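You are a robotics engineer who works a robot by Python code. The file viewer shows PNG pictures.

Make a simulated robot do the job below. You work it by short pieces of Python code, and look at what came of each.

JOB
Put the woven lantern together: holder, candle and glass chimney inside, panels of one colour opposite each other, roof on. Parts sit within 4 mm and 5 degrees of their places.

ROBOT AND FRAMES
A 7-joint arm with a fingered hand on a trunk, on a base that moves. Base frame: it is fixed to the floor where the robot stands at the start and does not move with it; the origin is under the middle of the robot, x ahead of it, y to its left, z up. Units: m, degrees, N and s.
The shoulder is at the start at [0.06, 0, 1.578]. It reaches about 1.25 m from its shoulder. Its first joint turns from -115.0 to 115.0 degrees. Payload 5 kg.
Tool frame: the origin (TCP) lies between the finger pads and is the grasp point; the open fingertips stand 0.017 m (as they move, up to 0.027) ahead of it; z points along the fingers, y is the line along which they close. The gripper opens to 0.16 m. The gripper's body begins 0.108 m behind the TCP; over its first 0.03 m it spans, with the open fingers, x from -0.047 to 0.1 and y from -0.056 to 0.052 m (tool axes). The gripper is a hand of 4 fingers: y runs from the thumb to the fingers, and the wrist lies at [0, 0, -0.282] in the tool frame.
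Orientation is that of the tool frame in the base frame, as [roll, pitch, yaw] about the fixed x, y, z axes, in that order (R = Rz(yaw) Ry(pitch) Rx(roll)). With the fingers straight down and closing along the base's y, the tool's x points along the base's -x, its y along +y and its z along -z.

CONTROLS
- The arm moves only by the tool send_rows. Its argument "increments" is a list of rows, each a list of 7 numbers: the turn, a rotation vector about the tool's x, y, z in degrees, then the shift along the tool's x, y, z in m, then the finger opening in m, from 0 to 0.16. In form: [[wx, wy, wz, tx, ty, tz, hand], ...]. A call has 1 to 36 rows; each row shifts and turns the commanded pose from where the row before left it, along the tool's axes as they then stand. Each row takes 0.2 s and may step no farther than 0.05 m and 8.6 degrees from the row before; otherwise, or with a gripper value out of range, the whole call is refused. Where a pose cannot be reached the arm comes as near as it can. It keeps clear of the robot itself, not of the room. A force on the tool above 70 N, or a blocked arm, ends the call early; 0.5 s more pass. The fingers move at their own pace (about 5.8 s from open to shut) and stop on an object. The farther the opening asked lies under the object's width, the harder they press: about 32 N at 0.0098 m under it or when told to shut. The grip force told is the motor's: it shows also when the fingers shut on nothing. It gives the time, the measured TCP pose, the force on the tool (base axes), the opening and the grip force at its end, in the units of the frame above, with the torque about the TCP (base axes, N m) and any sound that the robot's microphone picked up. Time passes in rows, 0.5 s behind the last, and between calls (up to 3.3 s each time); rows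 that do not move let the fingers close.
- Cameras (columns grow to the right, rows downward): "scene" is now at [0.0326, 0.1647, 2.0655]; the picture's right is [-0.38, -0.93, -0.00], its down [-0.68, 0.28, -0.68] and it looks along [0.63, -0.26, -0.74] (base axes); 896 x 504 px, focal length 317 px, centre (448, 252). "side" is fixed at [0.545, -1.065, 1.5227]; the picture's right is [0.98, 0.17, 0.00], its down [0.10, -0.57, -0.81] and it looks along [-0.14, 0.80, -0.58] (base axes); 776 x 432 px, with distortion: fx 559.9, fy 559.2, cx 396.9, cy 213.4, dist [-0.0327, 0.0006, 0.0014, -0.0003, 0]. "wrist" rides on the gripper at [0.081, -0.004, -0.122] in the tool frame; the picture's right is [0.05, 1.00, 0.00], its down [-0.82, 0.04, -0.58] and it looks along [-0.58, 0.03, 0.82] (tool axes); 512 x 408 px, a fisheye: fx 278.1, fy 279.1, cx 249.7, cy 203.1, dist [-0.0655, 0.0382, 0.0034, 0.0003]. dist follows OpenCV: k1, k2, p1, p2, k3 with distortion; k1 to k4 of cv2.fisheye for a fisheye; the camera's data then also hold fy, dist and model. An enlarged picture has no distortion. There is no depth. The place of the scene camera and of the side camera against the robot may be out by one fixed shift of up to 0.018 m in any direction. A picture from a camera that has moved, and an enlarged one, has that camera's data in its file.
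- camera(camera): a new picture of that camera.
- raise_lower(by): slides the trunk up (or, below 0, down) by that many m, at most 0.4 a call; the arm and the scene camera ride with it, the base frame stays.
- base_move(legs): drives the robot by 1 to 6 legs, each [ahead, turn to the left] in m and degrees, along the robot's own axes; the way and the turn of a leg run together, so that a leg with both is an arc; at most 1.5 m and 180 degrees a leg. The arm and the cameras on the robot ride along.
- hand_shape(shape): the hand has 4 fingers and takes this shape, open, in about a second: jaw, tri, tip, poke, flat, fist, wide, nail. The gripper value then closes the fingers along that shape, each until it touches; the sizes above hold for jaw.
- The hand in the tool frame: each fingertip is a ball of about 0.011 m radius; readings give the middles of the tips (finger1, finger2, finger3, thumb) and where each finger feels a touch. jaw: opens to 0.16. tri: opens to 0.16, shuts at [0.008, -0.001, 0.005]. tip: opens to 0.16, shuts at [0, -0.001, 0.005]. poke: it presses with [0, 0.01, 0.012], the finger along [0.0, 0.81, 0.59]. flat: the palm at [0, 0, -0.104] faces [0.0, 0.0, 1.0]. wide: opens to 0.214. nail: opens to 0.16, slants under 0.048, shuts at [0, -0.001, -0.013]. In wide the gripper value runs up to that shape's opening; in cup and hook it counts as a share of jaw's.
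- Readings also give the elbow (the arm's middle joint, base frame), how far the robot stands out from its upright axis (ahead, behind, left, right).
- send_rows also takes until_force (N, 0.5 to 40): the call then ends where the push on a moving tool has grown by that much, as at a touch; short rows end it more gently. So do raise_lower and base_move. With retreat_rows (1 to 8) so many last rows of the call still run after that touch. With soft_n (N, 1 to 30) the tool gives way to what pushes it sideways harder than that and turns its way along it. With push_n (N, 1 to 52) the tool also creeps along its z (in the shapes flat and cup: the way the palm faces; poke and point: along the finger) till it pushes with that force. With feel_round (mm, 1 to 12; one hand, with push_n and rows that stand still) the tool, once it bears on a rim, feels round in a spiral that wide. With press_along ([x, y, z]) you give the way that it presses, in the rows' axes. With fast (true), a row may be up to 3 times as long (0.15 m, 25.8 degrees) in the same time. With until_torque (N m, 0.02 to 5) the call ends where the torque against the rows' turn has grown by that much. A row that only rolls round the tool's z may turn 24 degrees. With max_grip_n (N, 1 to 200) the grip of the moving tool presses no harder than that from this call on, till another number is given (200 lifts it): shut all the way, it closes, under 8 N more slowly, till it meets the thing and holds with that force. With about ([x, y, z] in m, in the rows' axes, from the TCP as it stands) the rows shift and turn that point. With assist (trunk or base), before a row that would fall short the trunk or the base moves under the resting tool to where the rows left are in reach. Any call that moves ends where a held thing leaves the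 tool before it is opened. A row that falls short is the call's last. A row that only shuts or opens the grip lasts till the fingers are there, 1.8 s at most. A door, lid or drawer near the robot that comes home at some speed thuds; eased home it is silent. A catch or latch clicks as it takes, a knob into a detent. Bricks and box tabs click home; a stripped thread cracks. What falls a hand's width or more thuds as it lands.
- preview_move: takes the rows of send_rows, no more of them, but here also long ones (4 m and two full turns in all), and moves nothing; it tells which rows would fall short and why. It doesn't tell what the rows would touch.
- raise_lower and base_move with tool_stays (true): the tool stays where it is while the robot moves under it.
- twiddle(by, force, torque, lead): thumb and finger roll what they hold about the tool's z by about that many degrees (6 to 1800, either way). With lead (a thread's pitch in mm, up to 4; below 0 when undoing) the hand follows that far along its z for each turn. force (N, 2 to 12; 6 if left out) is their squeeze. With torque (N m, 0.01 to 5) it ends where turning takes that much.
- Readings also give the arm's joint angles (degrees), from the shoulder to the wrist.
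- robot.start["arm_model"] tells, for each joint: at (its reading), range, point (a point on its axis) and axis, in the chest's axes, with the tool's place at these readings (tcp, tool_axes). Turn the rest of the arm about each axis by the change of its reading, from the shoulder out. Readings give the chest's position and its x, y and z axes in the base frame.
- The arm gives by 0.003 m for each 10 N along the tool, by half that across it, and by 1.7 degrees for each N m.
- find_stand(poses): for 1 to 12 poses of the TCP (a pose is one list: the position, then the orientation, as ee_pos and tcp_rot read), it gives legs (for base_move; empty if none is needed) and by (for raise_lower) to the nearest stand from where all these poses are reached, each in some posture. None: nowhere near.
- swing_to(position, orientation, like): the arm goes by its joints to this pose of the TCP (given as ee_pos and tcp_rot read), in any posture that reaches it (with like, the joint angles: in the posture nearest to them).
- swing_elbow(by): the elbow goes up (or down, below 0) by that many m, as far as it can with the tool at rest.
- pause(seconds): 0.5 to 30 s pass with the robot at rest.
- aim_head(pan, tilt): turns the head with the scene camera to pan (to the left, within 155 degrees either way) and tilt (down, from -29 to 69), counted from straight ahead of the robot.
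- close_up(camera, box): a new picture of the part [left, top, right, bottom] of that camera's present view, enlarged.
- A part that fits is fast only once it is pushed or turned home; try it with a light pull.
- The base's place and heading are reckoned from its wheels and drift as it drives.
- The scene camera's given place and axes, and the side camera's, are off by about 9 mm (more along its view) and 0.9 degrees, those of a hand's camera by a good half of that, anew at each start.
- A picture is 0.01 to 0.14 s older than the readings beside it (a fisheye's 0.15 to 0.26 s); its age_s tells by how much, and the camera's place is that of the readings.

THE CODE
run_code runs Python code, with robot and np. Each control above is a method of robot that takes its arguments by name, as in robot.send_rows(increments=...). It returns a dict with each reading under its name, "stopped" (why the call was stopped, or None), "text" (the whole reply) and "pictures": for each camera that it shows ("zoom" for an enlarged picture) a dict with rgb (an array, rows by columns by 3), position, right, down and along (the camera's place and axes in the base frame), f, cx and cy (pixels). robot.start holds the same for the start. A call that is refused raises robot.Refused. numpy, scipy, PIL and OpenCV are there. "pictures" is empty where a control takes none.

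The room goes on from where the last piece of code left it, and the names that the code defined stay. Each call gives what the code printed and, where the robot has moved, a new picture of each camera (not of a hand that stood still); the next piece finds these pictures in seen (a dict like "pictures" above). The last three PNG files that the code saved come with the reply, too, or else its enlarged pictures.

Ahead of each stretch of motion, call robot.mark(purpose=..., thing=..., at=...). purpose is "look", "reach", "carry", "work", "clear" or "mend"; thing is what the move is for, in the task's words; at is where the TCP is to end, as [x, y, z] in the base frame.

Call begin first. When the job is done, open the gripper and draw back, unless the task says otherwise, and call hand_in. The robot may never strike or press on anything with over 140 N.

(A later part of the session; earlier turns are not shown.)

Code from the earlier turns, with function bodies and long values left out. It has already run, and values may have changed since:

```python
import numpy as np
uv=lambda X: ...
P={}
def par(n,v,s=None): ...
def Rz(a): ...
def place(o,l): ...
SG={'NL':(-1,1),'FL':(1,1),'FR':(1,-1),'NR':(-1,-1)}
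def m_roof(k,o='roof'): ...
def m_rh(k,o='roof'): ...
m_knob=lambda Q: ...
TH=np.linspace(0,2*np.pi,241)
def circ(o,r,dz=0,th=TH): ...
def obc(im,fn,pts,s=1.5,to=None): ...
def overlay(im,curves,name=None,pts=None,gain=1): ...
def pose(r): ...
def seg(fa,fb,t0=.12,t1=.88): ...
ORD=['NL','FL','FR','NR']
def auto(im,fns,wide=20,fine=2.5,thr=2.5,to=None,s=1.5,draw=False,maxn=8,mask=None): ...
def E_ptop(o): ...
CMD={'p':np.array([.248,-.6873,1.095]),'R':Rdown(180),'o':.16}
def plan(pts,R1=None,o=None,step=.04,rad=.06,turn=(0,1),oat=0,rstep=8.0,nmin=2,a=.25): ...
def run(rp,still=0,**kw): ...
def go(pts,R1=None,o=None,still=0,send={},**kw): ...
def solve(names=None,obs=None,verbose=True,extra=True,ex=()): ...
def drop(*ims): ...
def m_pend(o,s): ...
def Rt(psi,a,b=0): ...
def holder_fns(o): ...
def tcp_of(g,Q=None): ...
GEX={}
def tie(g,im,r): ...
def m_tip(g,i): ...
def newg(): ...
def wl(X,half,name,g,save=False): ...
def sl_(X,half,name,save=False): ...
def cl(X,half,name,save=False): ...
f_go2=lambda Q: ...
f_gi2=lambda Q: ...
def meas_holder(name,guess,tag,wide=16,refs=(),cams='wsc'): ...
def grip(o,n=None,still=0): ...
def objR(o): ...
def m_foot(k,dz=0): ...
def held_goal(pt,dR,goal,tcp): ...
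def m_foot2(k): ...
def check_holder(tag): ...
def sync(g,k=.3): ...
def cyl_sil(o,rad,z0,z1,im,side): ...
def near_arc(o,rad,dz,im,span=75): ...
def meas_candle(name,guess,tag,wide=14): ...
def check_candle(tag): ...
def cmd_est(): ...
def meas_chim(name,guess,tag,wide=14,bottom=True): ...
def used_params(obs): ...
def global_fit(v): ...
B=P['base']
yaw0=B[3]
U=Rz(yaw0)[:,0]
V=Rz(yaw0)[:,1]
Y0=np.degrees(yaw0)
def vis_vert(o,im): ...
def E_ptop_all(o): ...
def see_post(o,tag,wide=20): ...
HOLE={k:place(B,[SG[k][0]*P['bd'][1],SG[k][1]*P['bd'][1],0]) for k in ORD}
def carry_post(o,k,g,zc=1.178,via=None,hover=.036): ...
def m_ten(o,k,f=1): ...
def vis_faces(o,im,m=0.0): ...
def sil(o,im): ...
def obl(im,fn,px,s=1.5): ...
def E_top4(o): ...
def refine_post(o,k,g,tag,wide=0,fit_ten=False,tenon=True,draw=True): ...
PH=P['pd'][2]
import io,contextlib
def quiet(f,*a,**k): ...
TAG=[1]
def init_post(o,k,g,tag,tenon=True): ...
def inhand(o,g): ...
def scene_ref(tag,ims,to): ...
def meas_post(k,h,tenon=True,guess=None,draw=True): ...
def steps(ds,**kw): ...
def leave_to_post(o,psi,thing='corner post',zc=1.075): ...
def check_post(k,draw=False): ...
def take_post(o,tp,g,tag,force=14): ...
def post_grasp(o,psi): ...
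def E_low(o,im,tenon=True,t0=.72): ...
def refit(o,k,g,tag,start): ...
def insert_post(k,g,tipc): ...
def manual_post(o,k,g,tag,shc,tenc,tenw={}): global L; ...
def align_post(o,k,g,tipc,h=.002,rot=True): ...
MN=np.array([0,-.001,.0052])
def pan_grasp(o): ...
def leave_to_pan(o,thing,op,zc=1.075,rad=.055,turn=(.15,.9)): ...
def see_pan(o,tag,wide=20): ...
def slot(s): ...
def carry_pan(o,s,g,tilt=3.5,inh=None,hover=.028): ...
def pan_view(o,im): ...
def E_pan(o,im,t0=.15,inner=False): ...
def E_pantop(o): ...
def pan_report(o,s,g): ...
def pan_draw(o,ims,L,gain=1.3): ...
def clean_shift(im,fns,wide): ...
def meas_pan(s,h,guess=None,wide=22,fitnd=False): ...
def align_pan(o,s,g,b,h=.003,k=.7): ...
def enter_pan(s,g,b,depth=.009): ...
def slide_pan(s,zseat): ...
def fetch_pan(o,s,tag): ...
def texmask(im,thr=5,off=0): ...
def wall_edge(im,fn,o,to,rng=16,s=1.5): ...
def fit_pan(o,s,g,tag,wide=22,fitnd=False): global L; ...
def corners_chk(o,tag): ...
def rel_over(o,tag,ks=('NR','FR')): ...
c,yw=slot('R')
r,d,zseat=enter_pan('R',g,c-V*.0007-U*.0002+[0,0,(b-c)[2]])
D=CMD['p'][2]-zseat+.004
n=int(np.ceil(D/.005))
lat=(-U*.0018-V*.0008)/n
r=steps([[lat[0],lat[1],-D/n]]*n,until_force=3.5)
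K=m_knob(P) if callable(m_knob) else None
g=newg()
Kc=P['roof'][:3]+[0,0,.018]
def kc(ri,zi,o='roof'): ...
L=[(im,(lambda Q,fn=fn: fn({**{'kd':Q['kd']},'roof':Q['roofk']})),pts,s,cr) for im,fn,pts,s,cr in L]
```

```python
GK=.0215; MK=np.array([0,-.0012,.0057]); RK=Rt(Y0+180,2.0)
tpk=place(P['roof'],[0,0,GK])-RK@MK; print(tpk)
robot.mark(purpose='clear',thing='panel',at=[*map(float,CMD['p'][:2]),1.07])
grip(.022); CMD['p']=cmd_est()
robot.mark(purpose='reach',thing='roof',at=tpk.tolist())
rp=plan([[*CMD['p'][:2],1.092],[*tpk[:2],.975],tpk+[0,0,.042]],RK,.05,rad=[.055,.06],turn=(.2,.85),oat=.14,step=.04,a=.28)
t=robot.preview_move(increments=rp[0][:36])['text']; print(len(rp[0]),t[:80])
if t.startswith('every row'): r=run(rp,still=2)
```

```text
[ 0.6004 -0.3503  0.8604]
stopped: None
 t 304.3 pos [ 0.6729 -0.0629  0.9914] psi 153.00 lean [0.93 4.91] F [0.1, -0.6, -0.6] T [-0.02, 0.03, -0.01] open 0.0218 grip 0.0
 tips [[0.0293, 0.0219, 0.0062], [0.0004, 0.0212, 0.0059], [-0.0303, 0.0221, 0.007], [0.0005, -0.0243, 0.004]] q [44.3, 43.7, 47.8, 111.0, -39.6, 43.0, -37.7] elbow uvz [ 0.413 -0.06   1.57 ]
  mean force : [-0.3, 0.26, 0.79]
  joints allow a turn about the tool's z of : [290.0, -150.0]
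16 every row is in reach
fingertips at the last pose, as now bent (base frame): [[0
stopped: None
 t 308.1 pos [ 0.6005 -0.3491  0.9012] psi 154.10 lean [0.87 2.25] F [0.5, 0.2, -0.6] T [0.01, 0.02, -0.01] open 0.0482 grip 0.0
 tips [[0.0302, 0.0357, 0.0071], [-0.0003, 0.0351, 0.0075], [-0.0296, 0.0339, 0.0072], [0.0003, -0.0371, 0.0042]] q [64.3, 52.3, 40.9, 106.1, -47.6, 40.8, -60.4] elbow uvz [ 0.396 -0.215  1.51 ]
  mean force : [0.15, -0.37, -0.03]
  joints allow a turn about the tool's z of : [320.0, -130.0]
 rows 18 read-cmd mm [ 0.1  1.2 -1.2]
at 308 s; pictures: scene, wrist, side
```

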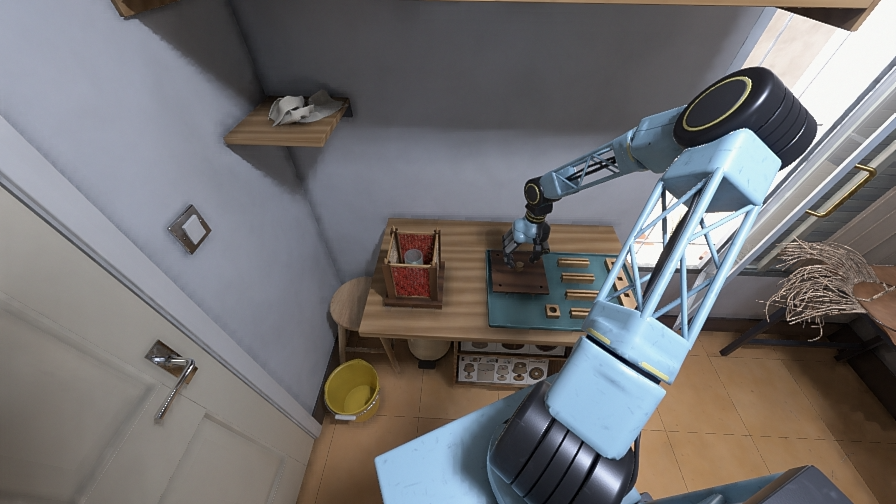

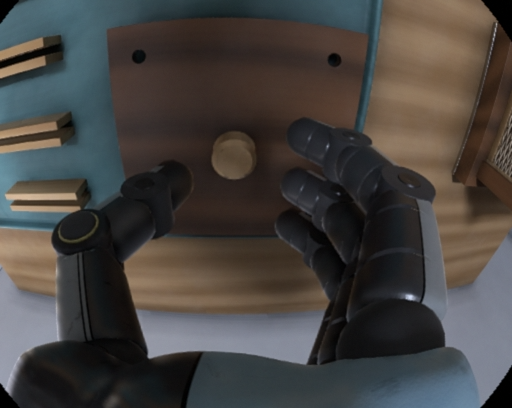

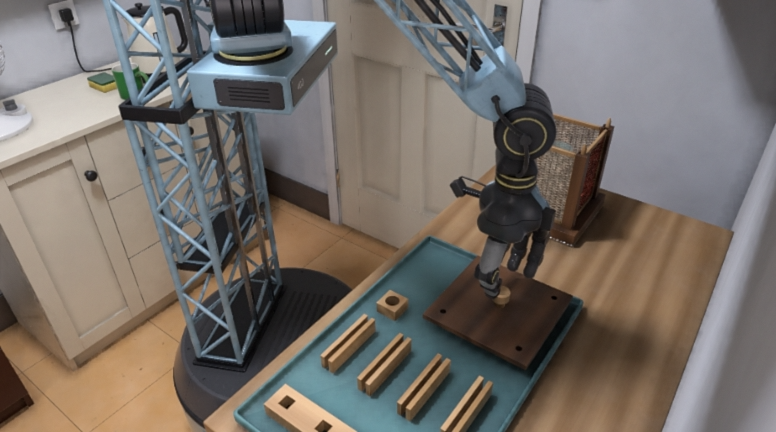

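```python
def Eroof(o): return [seg(m_roof(ORD[i],o),m_roof(ORD[(i+1)%4],o),.04,.96) for i in range(4)]
def Ehole(o,k): return lambda Q: place(Q[o],np.c_[SG[k][0]*Q['bd'][1]+Q['rr'][0]*np.cos(TH),SG[k][1]*Q['bd'][1]+Q['rr'][0]*np.sin(TH),0*TH])
def see_roof(tag,wide=16):
    g=newg(); wl(P['roof'][:3]+[0,0,.03],.03,'r_wk'+tag,g)
    for k in ('NL','NR'): wl(m_rh(k)(P),.03,'r_w'+k+tag,g)
    with contextlib.redirect_stdout(io.StringIO()):
        for it in range(2):
            L=[]; auto('r_wk'+tag,[kc(0,1)],wide=2*wide if it==0 else 0,to=L,fine=4,draw=it==1)
            for k in ('NL','NR'): auto('r_w'+k+tag,[Ehole('roof',k)]+Eroof('roof'),wide=wide if it==0 else 0,to=L,fine=4,draw=it==1)
            solve([g],L,extra=False,ex=[GEX[g]],verbose=False)
    solve([g],L,extra=False,ex=[GEX[g]])
    p,R=tcp_of(g); e=R.T@(place(P['roof'],[0,0,GK])-p)-MK; print('tcp-cmd',(p-CMD['p'])*1000,'pinch err',e*1000); return g,e
g,e=see_roof('a')
```

```text
{'r_wNLa': 0.21, 'r_wNRa': 0.27, 'r_wka': 0.24}
g71 [-0.0002 -0.0008 -0.0009 -0.0011 -0.0014 -0.0009] +- [0.0012 0.0012 0.0006 0.0002 0.0003 0.0001]
tcp-cmd [-1.3915  0.7182 -1.8307] pinch err [-1.7202 -1.7478 40.1194]
at 308 s; pictures: r_wka_o.png, r_wNLa_o.png, r_wNRa_o.png
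```

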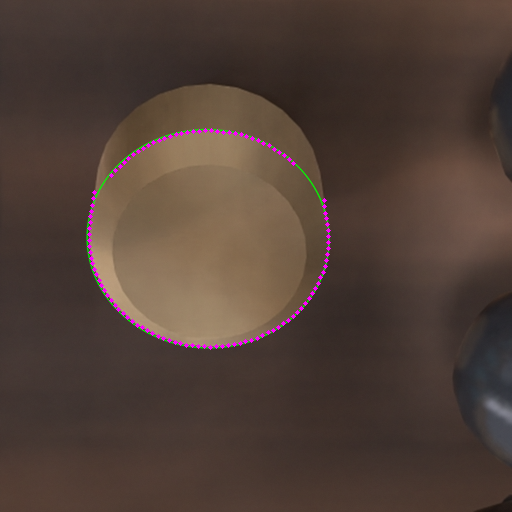

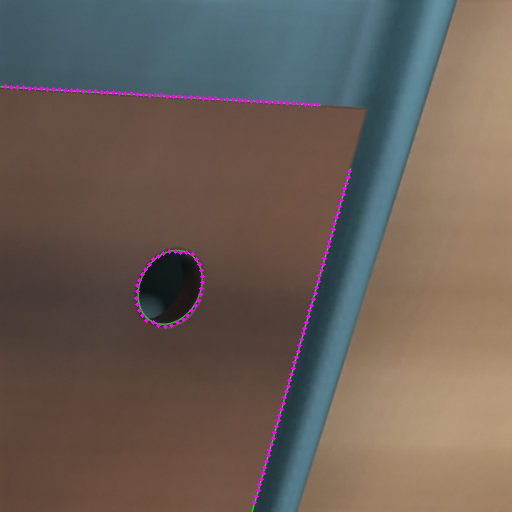

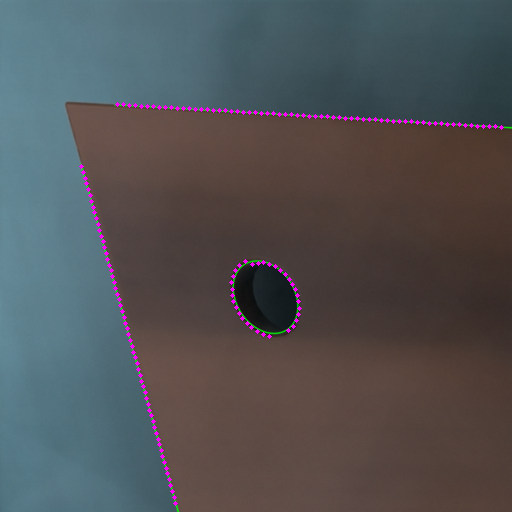

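```python
cl(B[:3]+[0,0,.13],.12,'e_c',True)
```

```text
at 308 s; pictures: e_c.png
```

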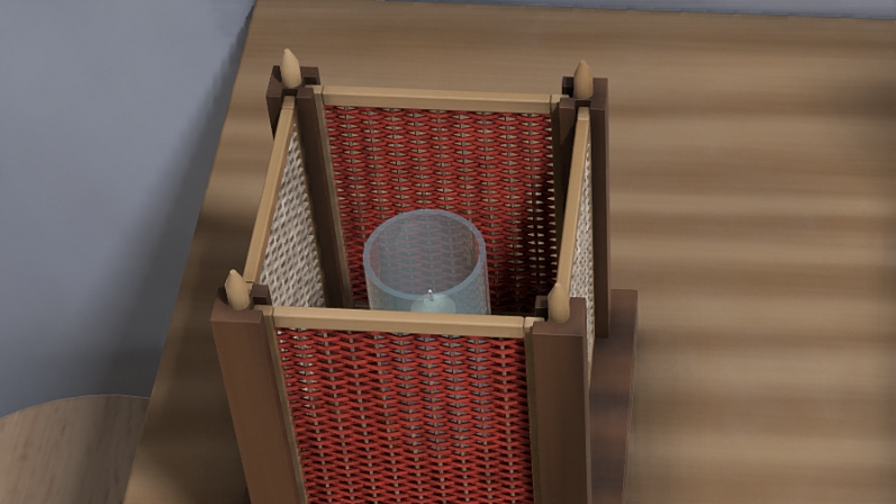

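```python
sync(g,.75); r=go([tpk],step=.012,still=2)
g,e=see_roof('b')
```

```text
stopped: None
 t 309.5 pos [ 0.601  -0.3496  0.8627] psi 154.00 lean [0.92 2.33] F [0.4, -0.6, 1.0] T [0.01, 0.01, 0.01] open 0.0482 grip 0.2
 tips [[0.0302, 0.0357, 0.0071], [-0.0003, 0.0351, 0.0075], [-0.0296, 0.0339, 0.0072], [0.0003, -0.0371, 0.0042]] q [62.3, 55.2, 37.9, 105.3, -49.6, 38.0, -59.0] elbow uvz [ 0.416 -0.207  1.487]
  mean force : [-0.46, -0.08, 0.04]
  joints allow a turn about the tool's z of : [320.0, -130.0]
 rows 7 read-cmd mm [0.6 0.7 2.3]
{'r_wNLb': 0.18, 'r_wNRb': 0.26, 'r_wkb': 0.2}
g72 [-0.0002 -0.0004 -0.0003 -0.0007 -0.0008  0.0005] +- [0.0012 0.0014 0.0006 0.0002 0.0002 0.0001]
tcp-cmd [-0.4728  0.4164  2.1186] pinch err [-0.6336 -0.3015  2.0984]
at 310 s; pictures: scene, wrist, side, r_wkb_o.png, r_wNLb_o.png, r_wNRb_o.png
```

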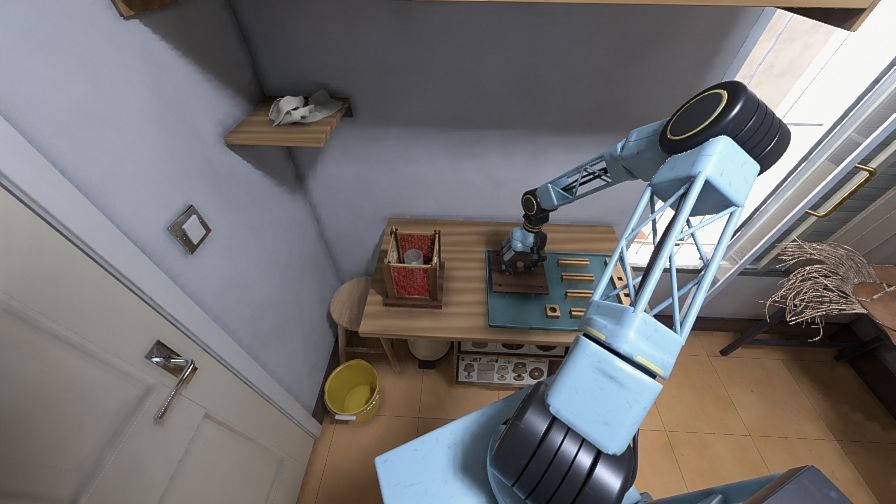

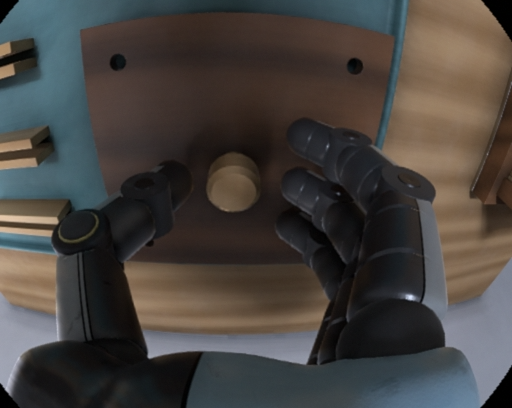

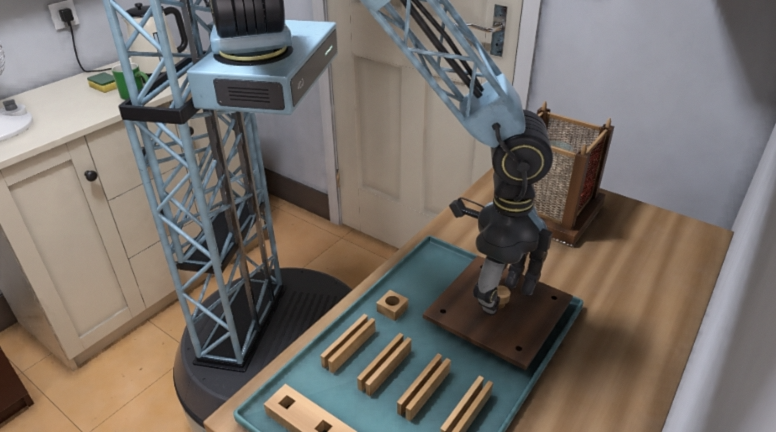

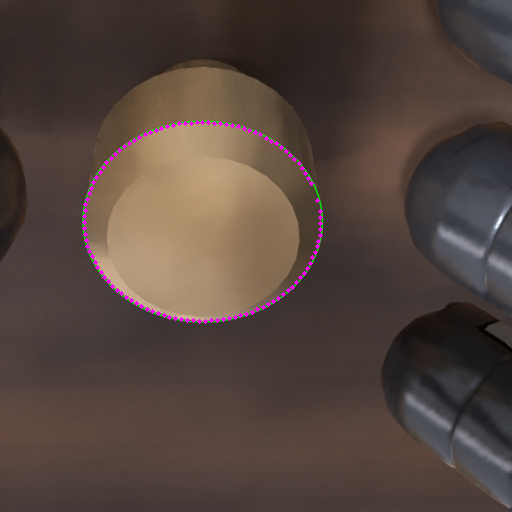

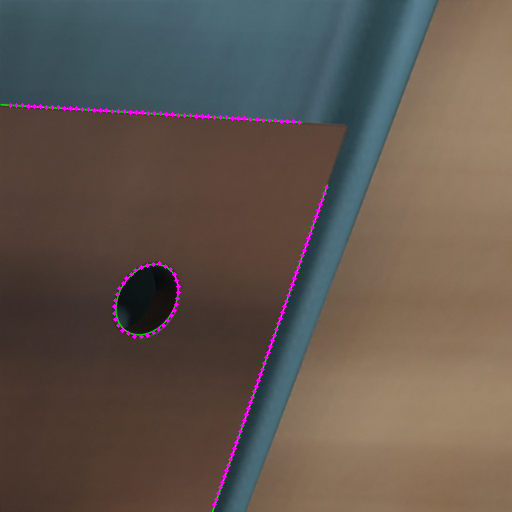

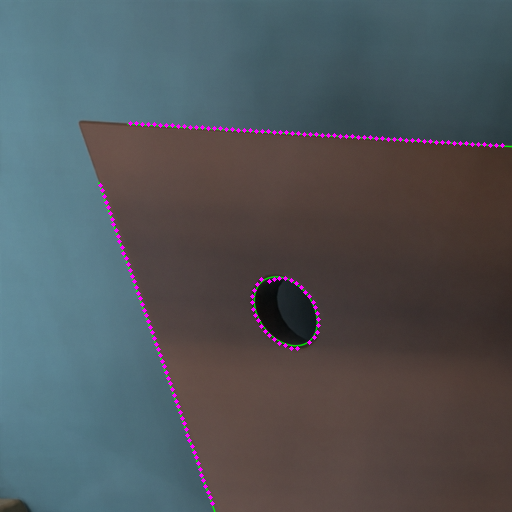

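```python
r=grip(0.0,22,still=3)
sl_(P['roof'][:3]+[0,0,.02],.05,'e_s',True); cl(P['roof'][:3]+[0,0,.02],.05,'e_c',True)
```

```text
stopped: None
 t 312.5 pos [ 0.6006 -0.3505  0.8624] psi 153.90 lean [0.88 2.02] F [-1.5, 0.2, 1.7] T [0.07, -0.03, 0.0] open 0.0137 grip 22.0
 tips [[0.0296, 0.0004, 0.002], [0.0004, 0.0256, 0.0072], [-0.0301, -0.0051, 0.0009], [0.0001, -0.02, 0.0027]] q [62.1, 55.1, 37.8, 105.3, -49.8, 38.0, -58.9] elbow uvz [ 0.414 -0.207  1.486]
  mean force : [-0.13, -0.02, 0.07]
  touch : [None, [-0.0001, 0.0189, 0.0062], None, [-0.0003, -0.0107, 0.0027]]
  joints allow a turn about the tool's z of : [320.0, -130.0]
at 313 s; pictures: scene, wrist, side, e_s.png, e_c.png
```

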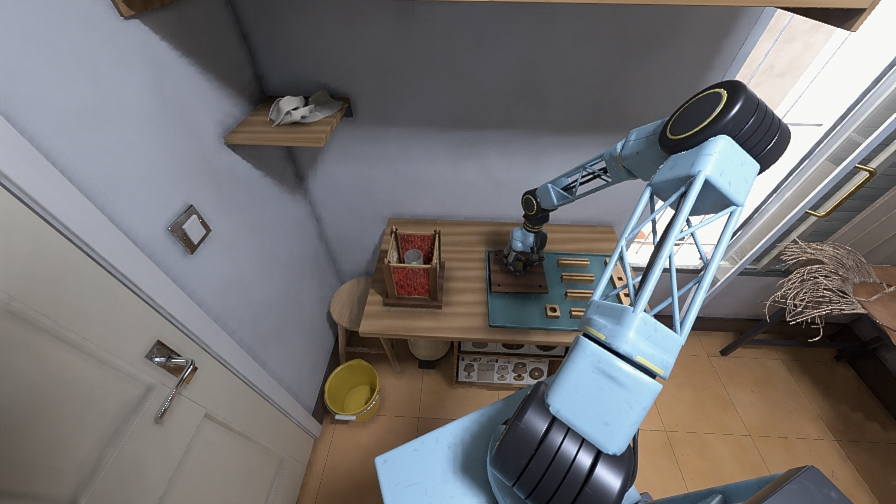

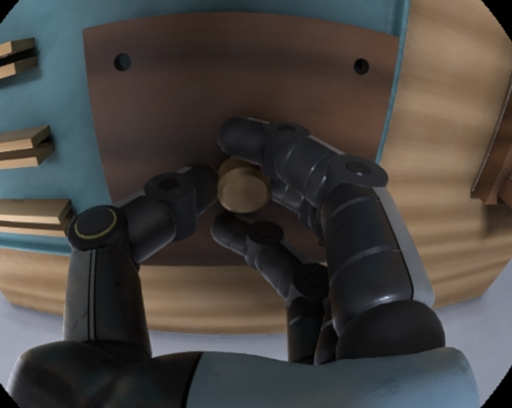

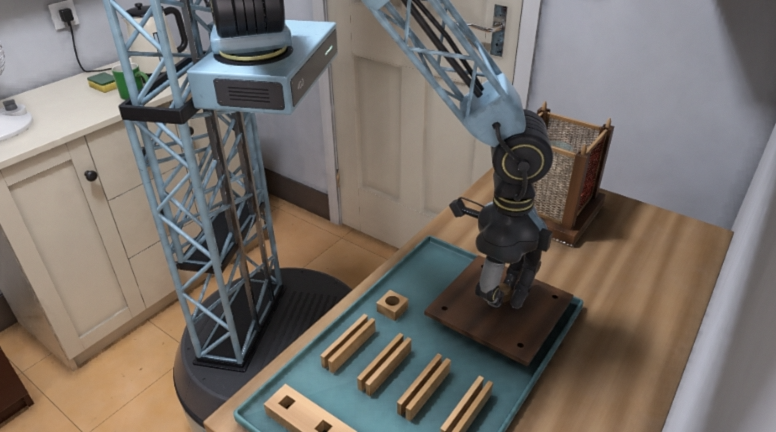

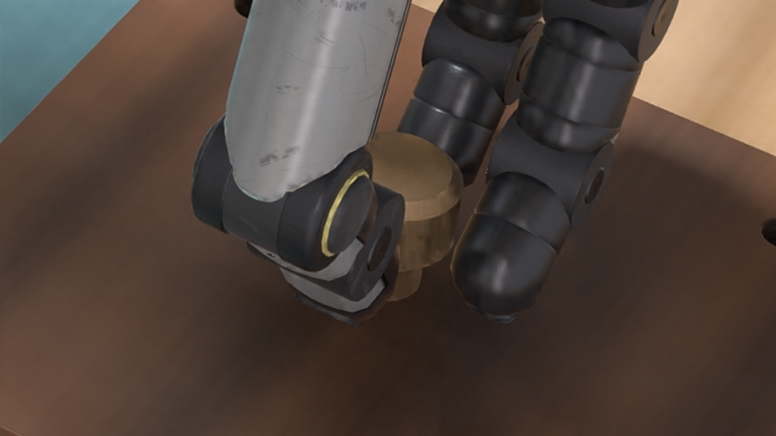

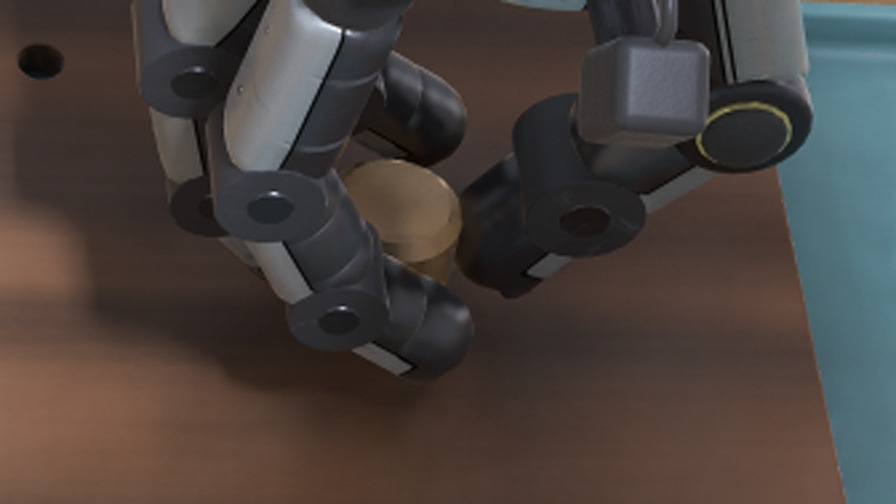

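```python
def meas_roof(guess,wide=14,draw=True,ref=True):
    global L
    TAG[0]+=1; tag=str(TAG[0]); o='rf'+tag; g=newg(); par(o,guess,[1,1,1,.2,.2,.2])
    sl_(P[o][:3],.085,'r_s'+tag); cl(P[o][:3],.1,'r_c'+tag); ims=['r_s'+tag,'r_c'+tag]
    for k in ('NL','NR'): wl(m_rh(k,o)(P),.035,'r_w'+k+tag,g)
    with contextlib.redirect_stdout(io.StringIO()):
        if ref: scene_ref(tag,['r_c'+tag],[])
        for it in range(4):
            L=[]
            for im in ims:
                if it==0:
                    for k in ORD:
                        i=ORD.index(k); Ek=[seg(m_roof(k,o),m_roof(ORD[(i+s_)%4],o),.02,.3) for s_ in (1,-1)]+[Ehole(o,k)]
                        auto(im,Ek,wide=wide,to=L,fine=3)
                else: auto(im,Eroof(o)+[Ehole(o,k) for k in ORD],wide=0,to=L,fine=(0,4,2.5,2.5)[it])
            if it>=2:
                for k in ('NL','NR'): auto('r_w'+k+tag,[Ehole(o,k)]+Eroof(o),wide=16 if it==2 else 0,to=L,fine=3)
            solve([o,g],L,extra=False,ex=[GEX[g]],verbose=False)
    solve([o,g],L,extra=False,ex=[GEX[g]],verbose=[o])
    if draw:
        for im in ims+['r_wNL'+tag]: overlay(im,[fn(P) for fn in Eroof(o)+[Ehole(o,k) for k in ORD]],pts=np.vstack([x[2] for x in L if x[0]==im]+[np.zeros((1,2))]),gain=1.3)
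    p,R=tcp_of(g); print('yaw',np.degrees(P[o][3]-yaw0).round(2),'lean',np.degrees(P[o][4:]).round(2),'tcp-cmd',((p-CMD['p'])*1000).round(2),'in hand',(R.T@(P[o][:3]-p)*1000).round(2))
    return o,g
o,g=meas_roof([*(P['roof'][:3]+V*.003),P['roof'][3],0,0],ref=False)
```

```text
{'r_c59': 0.18, 'r_s59': 0.17, 'r_wNL59': 0.12, 'r_wNR59': 0.21}
rf59 [ 0.6019 -0.3476  0.8346 -0.4466 -0.0335 -0.0009] +- [0.0001 0.0001 0.0001 0.001  0.0014 0.0015]
yaw 0.12 lean [-1.92 -0.05] tcp-cmd [-0.33 -0.16  1.86] in hand [-0.44  2.3  27.77]
at 313 s; pictures: r_s59_o.png, r_c59_o.png, r_wNL59_o.png
```

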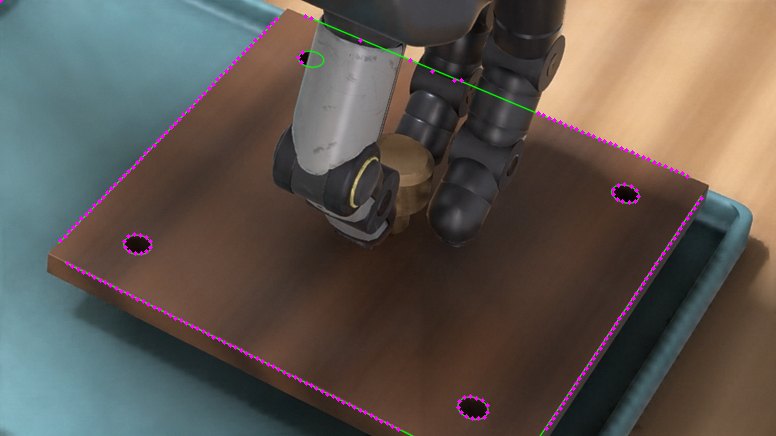

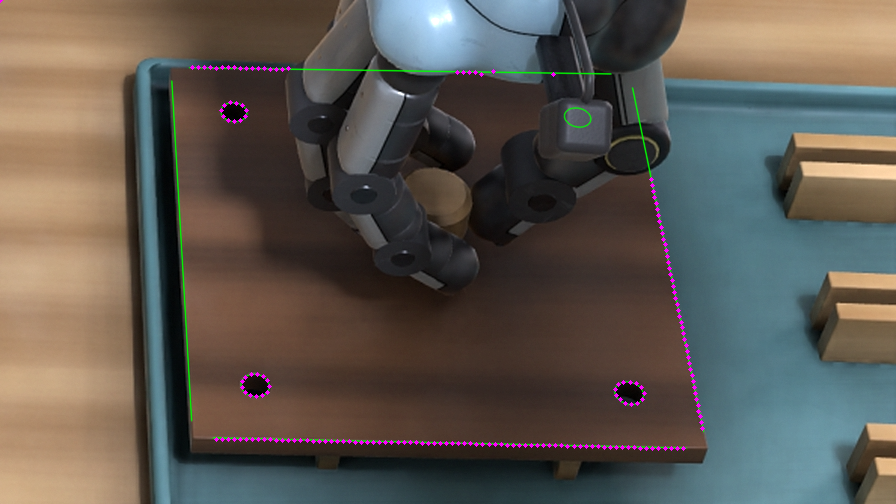

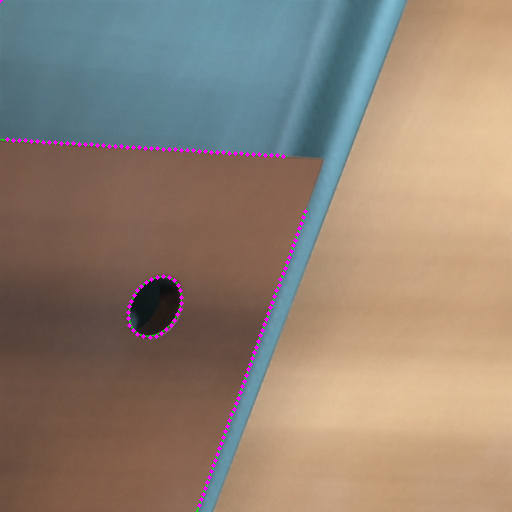

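```python
TH_R=.010; ZP=B[2]+PH; CEN=np.mean([HOLE[k] for k in ORD],0); print(CEN,B,ZP)
p,R=tcp_of(g); Pq=P[o].copy(); Pq[4]-=np.radians(.5)
CMD['p']=cmd_est(); tgt,R1=held_goal(P[o][:3],Rz(yaw0)@objR(Pq).T,[CEN[0],CEN[1],ZP+.02+.012+TH_R],p)
robot.mark(purpose='carry',thing='roof',at=(tgt-[0,0,.032]).tolist())
rp=plan([[*CMD['p'][:2],1.108],[*tgt[:2],1.103],tgt],R1,rad=[.13,.03],turn=(.12,.8),step=.032,a=.3)
t=robot.preview_move(increments=rp[0][:36])['text']; print(len(rp[0]),t[:60])
print([(round(float((q-CEN)@V),3),round(float(q[2]),3)) for q,_ in rp[1]])
if t.startswith('every row'): r=run(rp,still=3)
```

```text
[ 0.7    -0.0008  0.8291] [ 0.7    -0.0008  0.8291 -0.4486] 0.9986577923763894
26 every row is in reach
fingertips at the last pose, as now be
[(-0.359, 0.863), (-0.359, 0.869), (-0.359, 0.879), (-0.359, 0.893), (-0.359, 0.912), (-0.359, 0.934), (-0.359, 0.961), (-0.358, 0.991), (-0.354, 1.023), (-0.343, 1.053), (-0.323, 1.078), (-0.297, 1.095), (-0.267, 1.104), (-0.236, 1.106), (-0.204, 1.106), (-0.173, 1.105), (-0.141, 1.105), (-0.11, 1.104), (-0.08, 1.104), (-0.054, 1.104), (-0.032, 1.103), (-0.014, 1.098), (-0.006, 1.086), (-0.005, 1.076), (-0.005, 1.07), (-0.005, 1.068)]
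stopped: None
 t 318.4 pos [ 0.6993 -0.0061  1.0698] psi 153.90 lean [1.93 4.17] F [-0.4, 0.5, -2.9] T [0.0, 0.03, 0.0] open 0.011 grip 22.0
 tips [[0.0297, -0.0022, 0.0016], [-0.0003, 0.0278, 0.0067], [-0.0299, -0.0059, 0.0013], [0.0, -0.0199, 0.003]] q [40.6, 39.2, 51.7, 106.9, -34.7, 49.5, -36.9] elbow uvz [ 0.389 -0.028  1.598]
  mean force : [0.38, -0.14, -2.38]
  touch : [None, [-0.0006, 0.0192, 0.0063], None, [0.0004, -0.011, 0.0041]]
  joints allow a turn about the tool's z of : [290.0, -160.0]
 rows 29 read-cmd mm [ 1.6 -1.4  1.6]
at 318 s; pictures: scene, wrist, side
```

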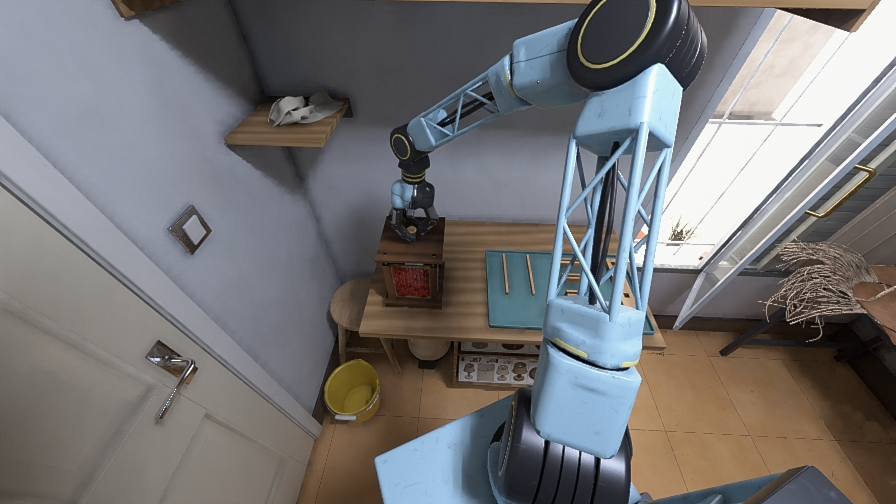

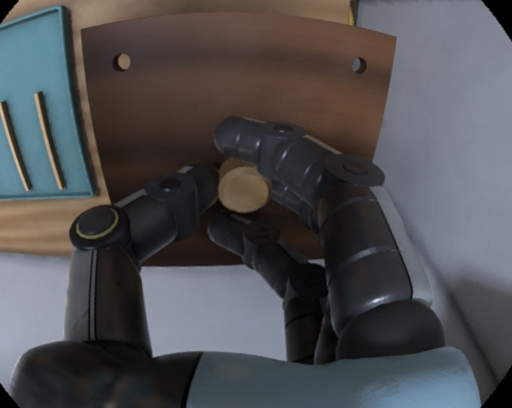

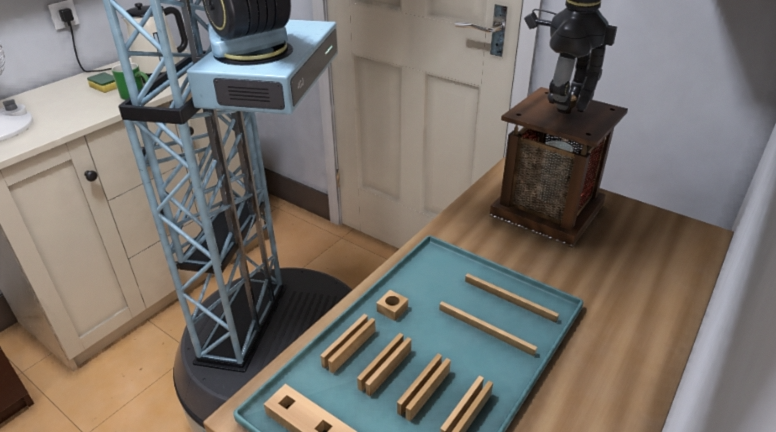

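```python
def roof_report(o):
    for k in ORD: print(k,'hole-pin (u,v), underside above post top mm',(uv(m_rh(k,o)(P)-HOLE[k]-[0,0,PH+TH_R])*1000).round(2))
    print('centre',(uv(P[o][:3]-CEN-[0,0,PH+TH_R])*1000).round(2))
o,g=meas_roof([CEN[0]+.001,CEN[1]-.001,ZP+.032+TH_R+.0015,yaw0,0,0]); roof_report(o)
```

```text
{'r_c60': 0.18, 'r_s60': 0.16, 'r_wNL60': 0.14, 'r_wNR60': 0.33}
rf60 [ 0.7011 -0.003   1.0403 -0.4461 -0.0208 -0.0002] +- [0.0001 0.0001 0.0001 0.0011 0.0011 0.0011]
yaw 0.14 lean [-1.19 -0.01] tcp-cmd [ 1.05 -2.18  0.37] in hand [-0.47  2.23 28.53]
NL hole-pin (u,v), underside above post top mm [ 1.79 -1.75 30.13]
FL hole-pin (u,v), underside above post top mm [ 1.79 -1.4  30.16]
FR hole-pin (u,v), underside above post top mm [ 2.13 -1.37 33.07]
NR hole-pin (u,v), underside above post top mm [ 2.13 -1.72 33.03]
centre [ 1.96 -1.56 31.6 ]
at 318 s; pictures: r_s60_o.png, r_c60_o.png, r_wNL60_o.png
```

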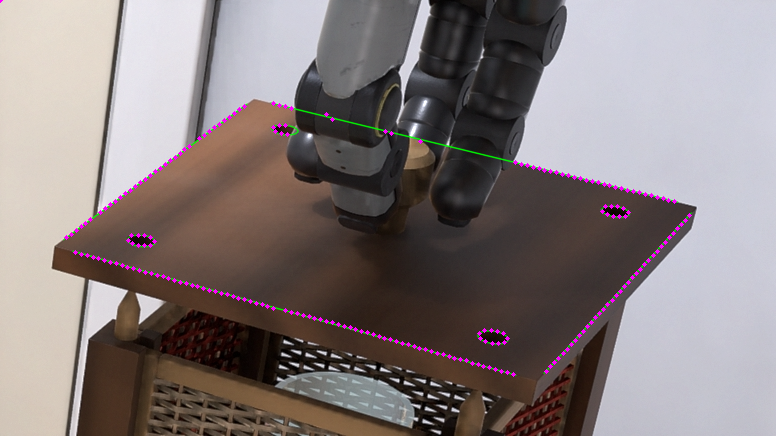

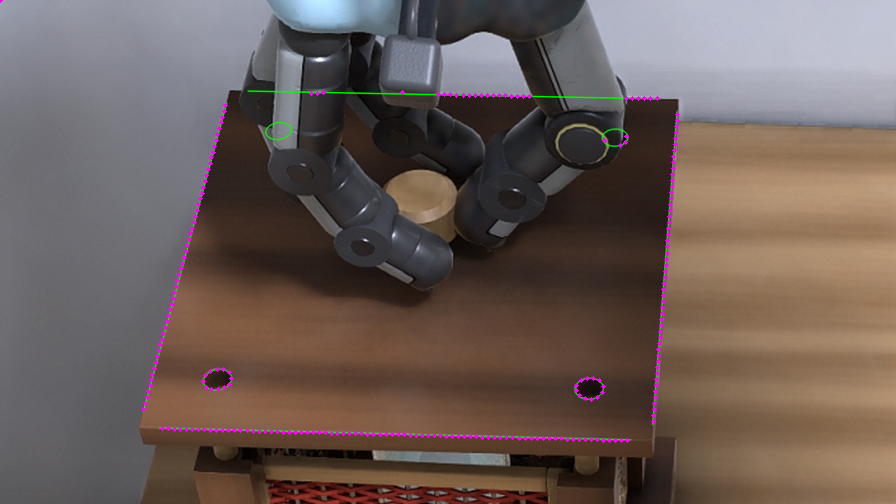

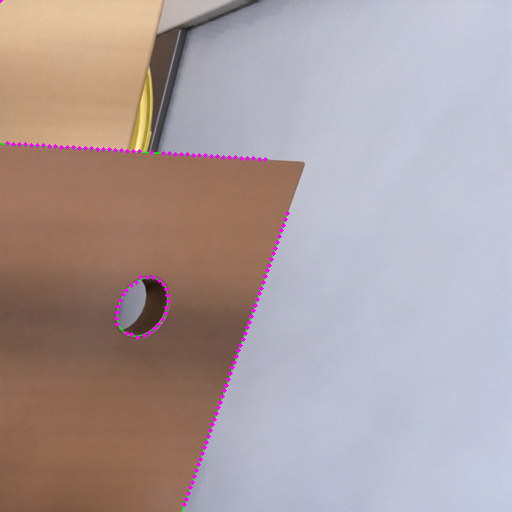

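```python
p,R=tcp_of(g); sync(g,.6)
tgt,R1=held_goal(P[o][:3],Rz(yaw0)@objR(P[o]).T,[CEN[0],CEN[1],ZP+.018+TH_R],p)
r=go([tgt+[0,0,.007],tgt],R1,step=.004,rstep=1,nmin=4,still=3,rad=.004,turn=(0,.55),send=dict(until_force=3))
o,g=meas_roof([CEN[0],CEN[1],ZP+.018+TH_R,yaw0,0,0]); roof_report(o)
```

```text
stopped: None
 t 320.2 pos [ 0.6981 -0.0042  1.0546] psi 154.00 lean [2.27 5.33] F [-0.6, -0.8, -3.0] T [-0.03, 0.01, -0.02] open 0.0097 grip 22.1
 tips [[0.0297, -0.0022, 0.0016], [0.0003, 0.0258, 0.0063], [-0.0299, -0.0059, 0.0013], [-0.0002, -0.0217, 0.0048]] q [40.8, 40.1, 51.4, 107.8, -34.9, 47.3, -36.9] elbow uvz [ 0.392 -0.032  1.592]
  mean force : [0.15, 0.32, -2.27]
  touch : [None, [0.0004, 0.0183, 0.0064], None, [-0.0005, -0.0118, 0.0047]]
  joints allow a turn about the tool's z of : [290.0, -160.0]
 rows 8 read-cmd mm [ 0.7  0.9 -0.2]
{'r_c61': 0.17, 'r_s61': 0.18, 'r_wNL61': 0.18, 'r_wNR61': 0.3}
rf61 [ 0.6998 -0.0002  1.026  -0.4456  0.0409  0.0002] +- [0.0001 0.0001 0.0001 0.0011 0.0011 0.0012]
yaw 0.17 lean [2.35 0.01] tcp-cmd [-0.09  0.61 -0.23] in hand [-0.51  2.09 28.94]
NL hole-pin (u,v), underside above post top mm [-0.64  0.2  20.24]
FL hole-pin (u,v), underside above post top mm [-0.64  0.62 20.2 ]
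FR hole-pin (u,v), underside above post top mm [-0.22  0.74 14.48]
NR hole-pin (u,v), underside above post top mm [-0.22  0.32 14.52]
centre [-0.43  0.47 17.36]
at 320 s; pictures: scene, wrist, side, r_s61_o.png, r_c61_o.png, r_wNL61_o.png
```

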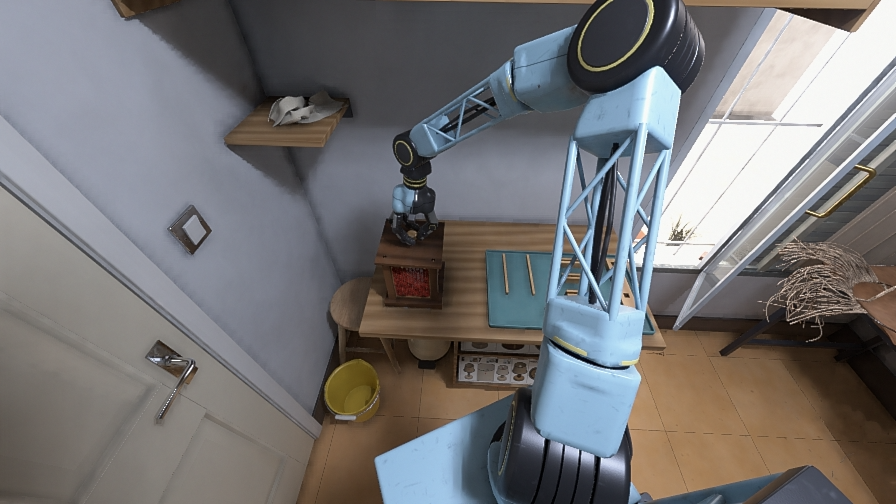

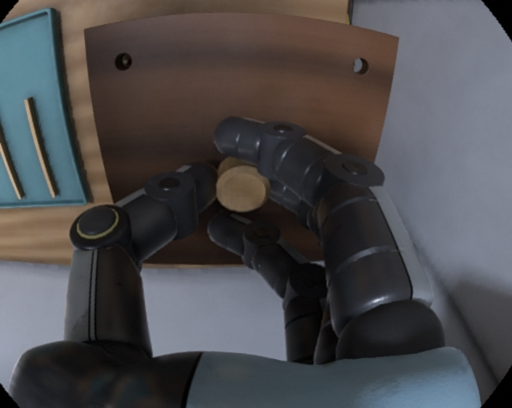

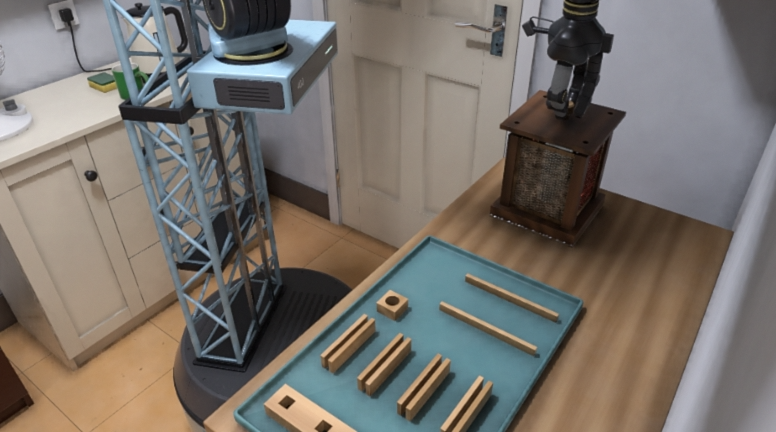

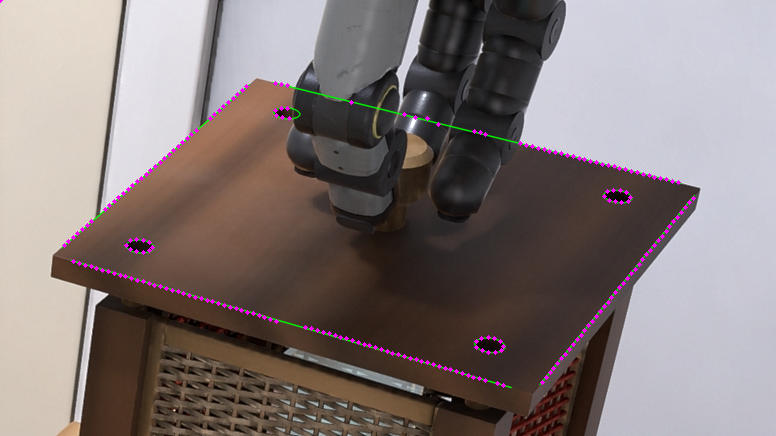

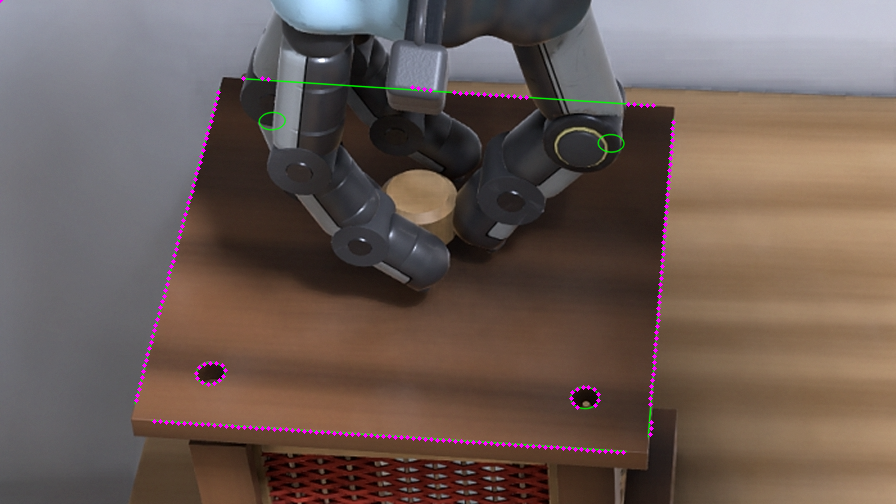

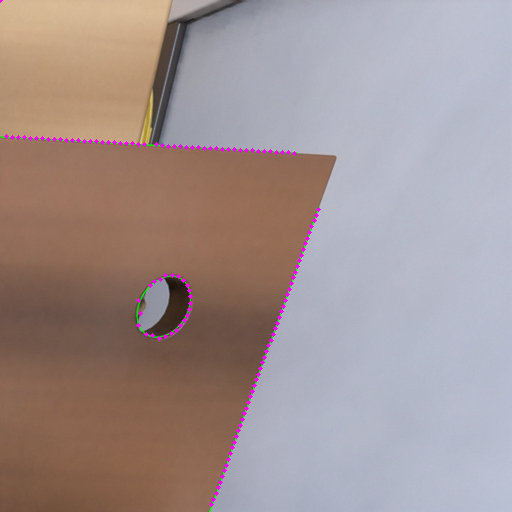

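```python
p,R=tcp_of(g); sync(g,.6); Pq=P[o].copy(); Pq[4]*=.8; Pq[3]=yaw0
tgt,R1=held_goal(P[o][:3],Rz(yaw0)@objR(Pq).T,[CEN[0],CEN[1],ZP+TH_R-.003],p)
r=go([tgt+[0,0,.014],tgt],R1,step=.0028,rstep=.8,nmin=4,rad=.003,turn=(0,.5),a=.15,send=dict(until_force=4.5))
o,g=meas_roof([CEN[0],CEN[1],pose(r)[0][2]-.0286,yaw0,0,0]); roof_report(o)
```

```text
stopped: stopped in row 9: the force on the tool changed by as much as was asked; the commanded pose now lies on the row's line, as far along as the tool got
 t 322.6 pos [ 0.6982 -0.0049  1.0389] psi 153.80 lean [1.68 3.63] F [-0.5, -0.1, -0.5] T [-0.02, 0.02, -0.01] open 0.0093 grip 22.1
 tips [[0.0297, -0.0022, 0.0016], [0.0003, 0.0258, 0.0063], [-0.0299, -0.0059, 0.0013], [-0.0005, -0.0208, 0.0039]] q [38.9, 41.4, 49.8, 107.5, -37.5, 47.6, -34.7] elbow uvz [ 0.401 -0.021  1.584]
  touch : [None, [0.0008, 0.0176, 0.0056], None, [-0.0002, -0.0118, 0.0049]]
  joints allow a turn about the tool's z of : [290.0, -160.0]
  stopped in row 9 : the force on the tool changed by as much as was asked; the commanded pose now lies on the row's line, as far along as the tool got
 rows 9 read-cmd mm [0. 0. 0.]
{'r_c62': 0.23, 'r_s62': 0.13, 'r_wNL62': 0.3, 'r_wNR62': 0.31}
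rf62 [ 0.7009 -0.0021  1.0092 -0.4489  0.0005  0.0004] +- [0.0001 0.0001 0.0001 0.0012 0.0013 0.0013]
yaw -0.02 lean [0.03 0.03] tcp-cmd [ 0.46 -0.64 -0.78] in hand [-0.55  2.11 29.19]
NL hole-pin (u,v), underside above post top mm [ 1.37 -0.76  0.56]
FL hole-pin (u,v), underside above post top mm [ 1.37 -0.8   0.49]
FR hole-pin (u,v), underside above post top mm [ 1.33 -0.8   0.43]
NR hole-pin (u,v), underside above post top mm [ 1.34 -0.76  0.49]
centre [ 1.35 -0.78  0.49]
at 323 s; pictures: scene, wrist, side, r_s62_o.png, r_c62_o.png, r_wNL62_o.png
```

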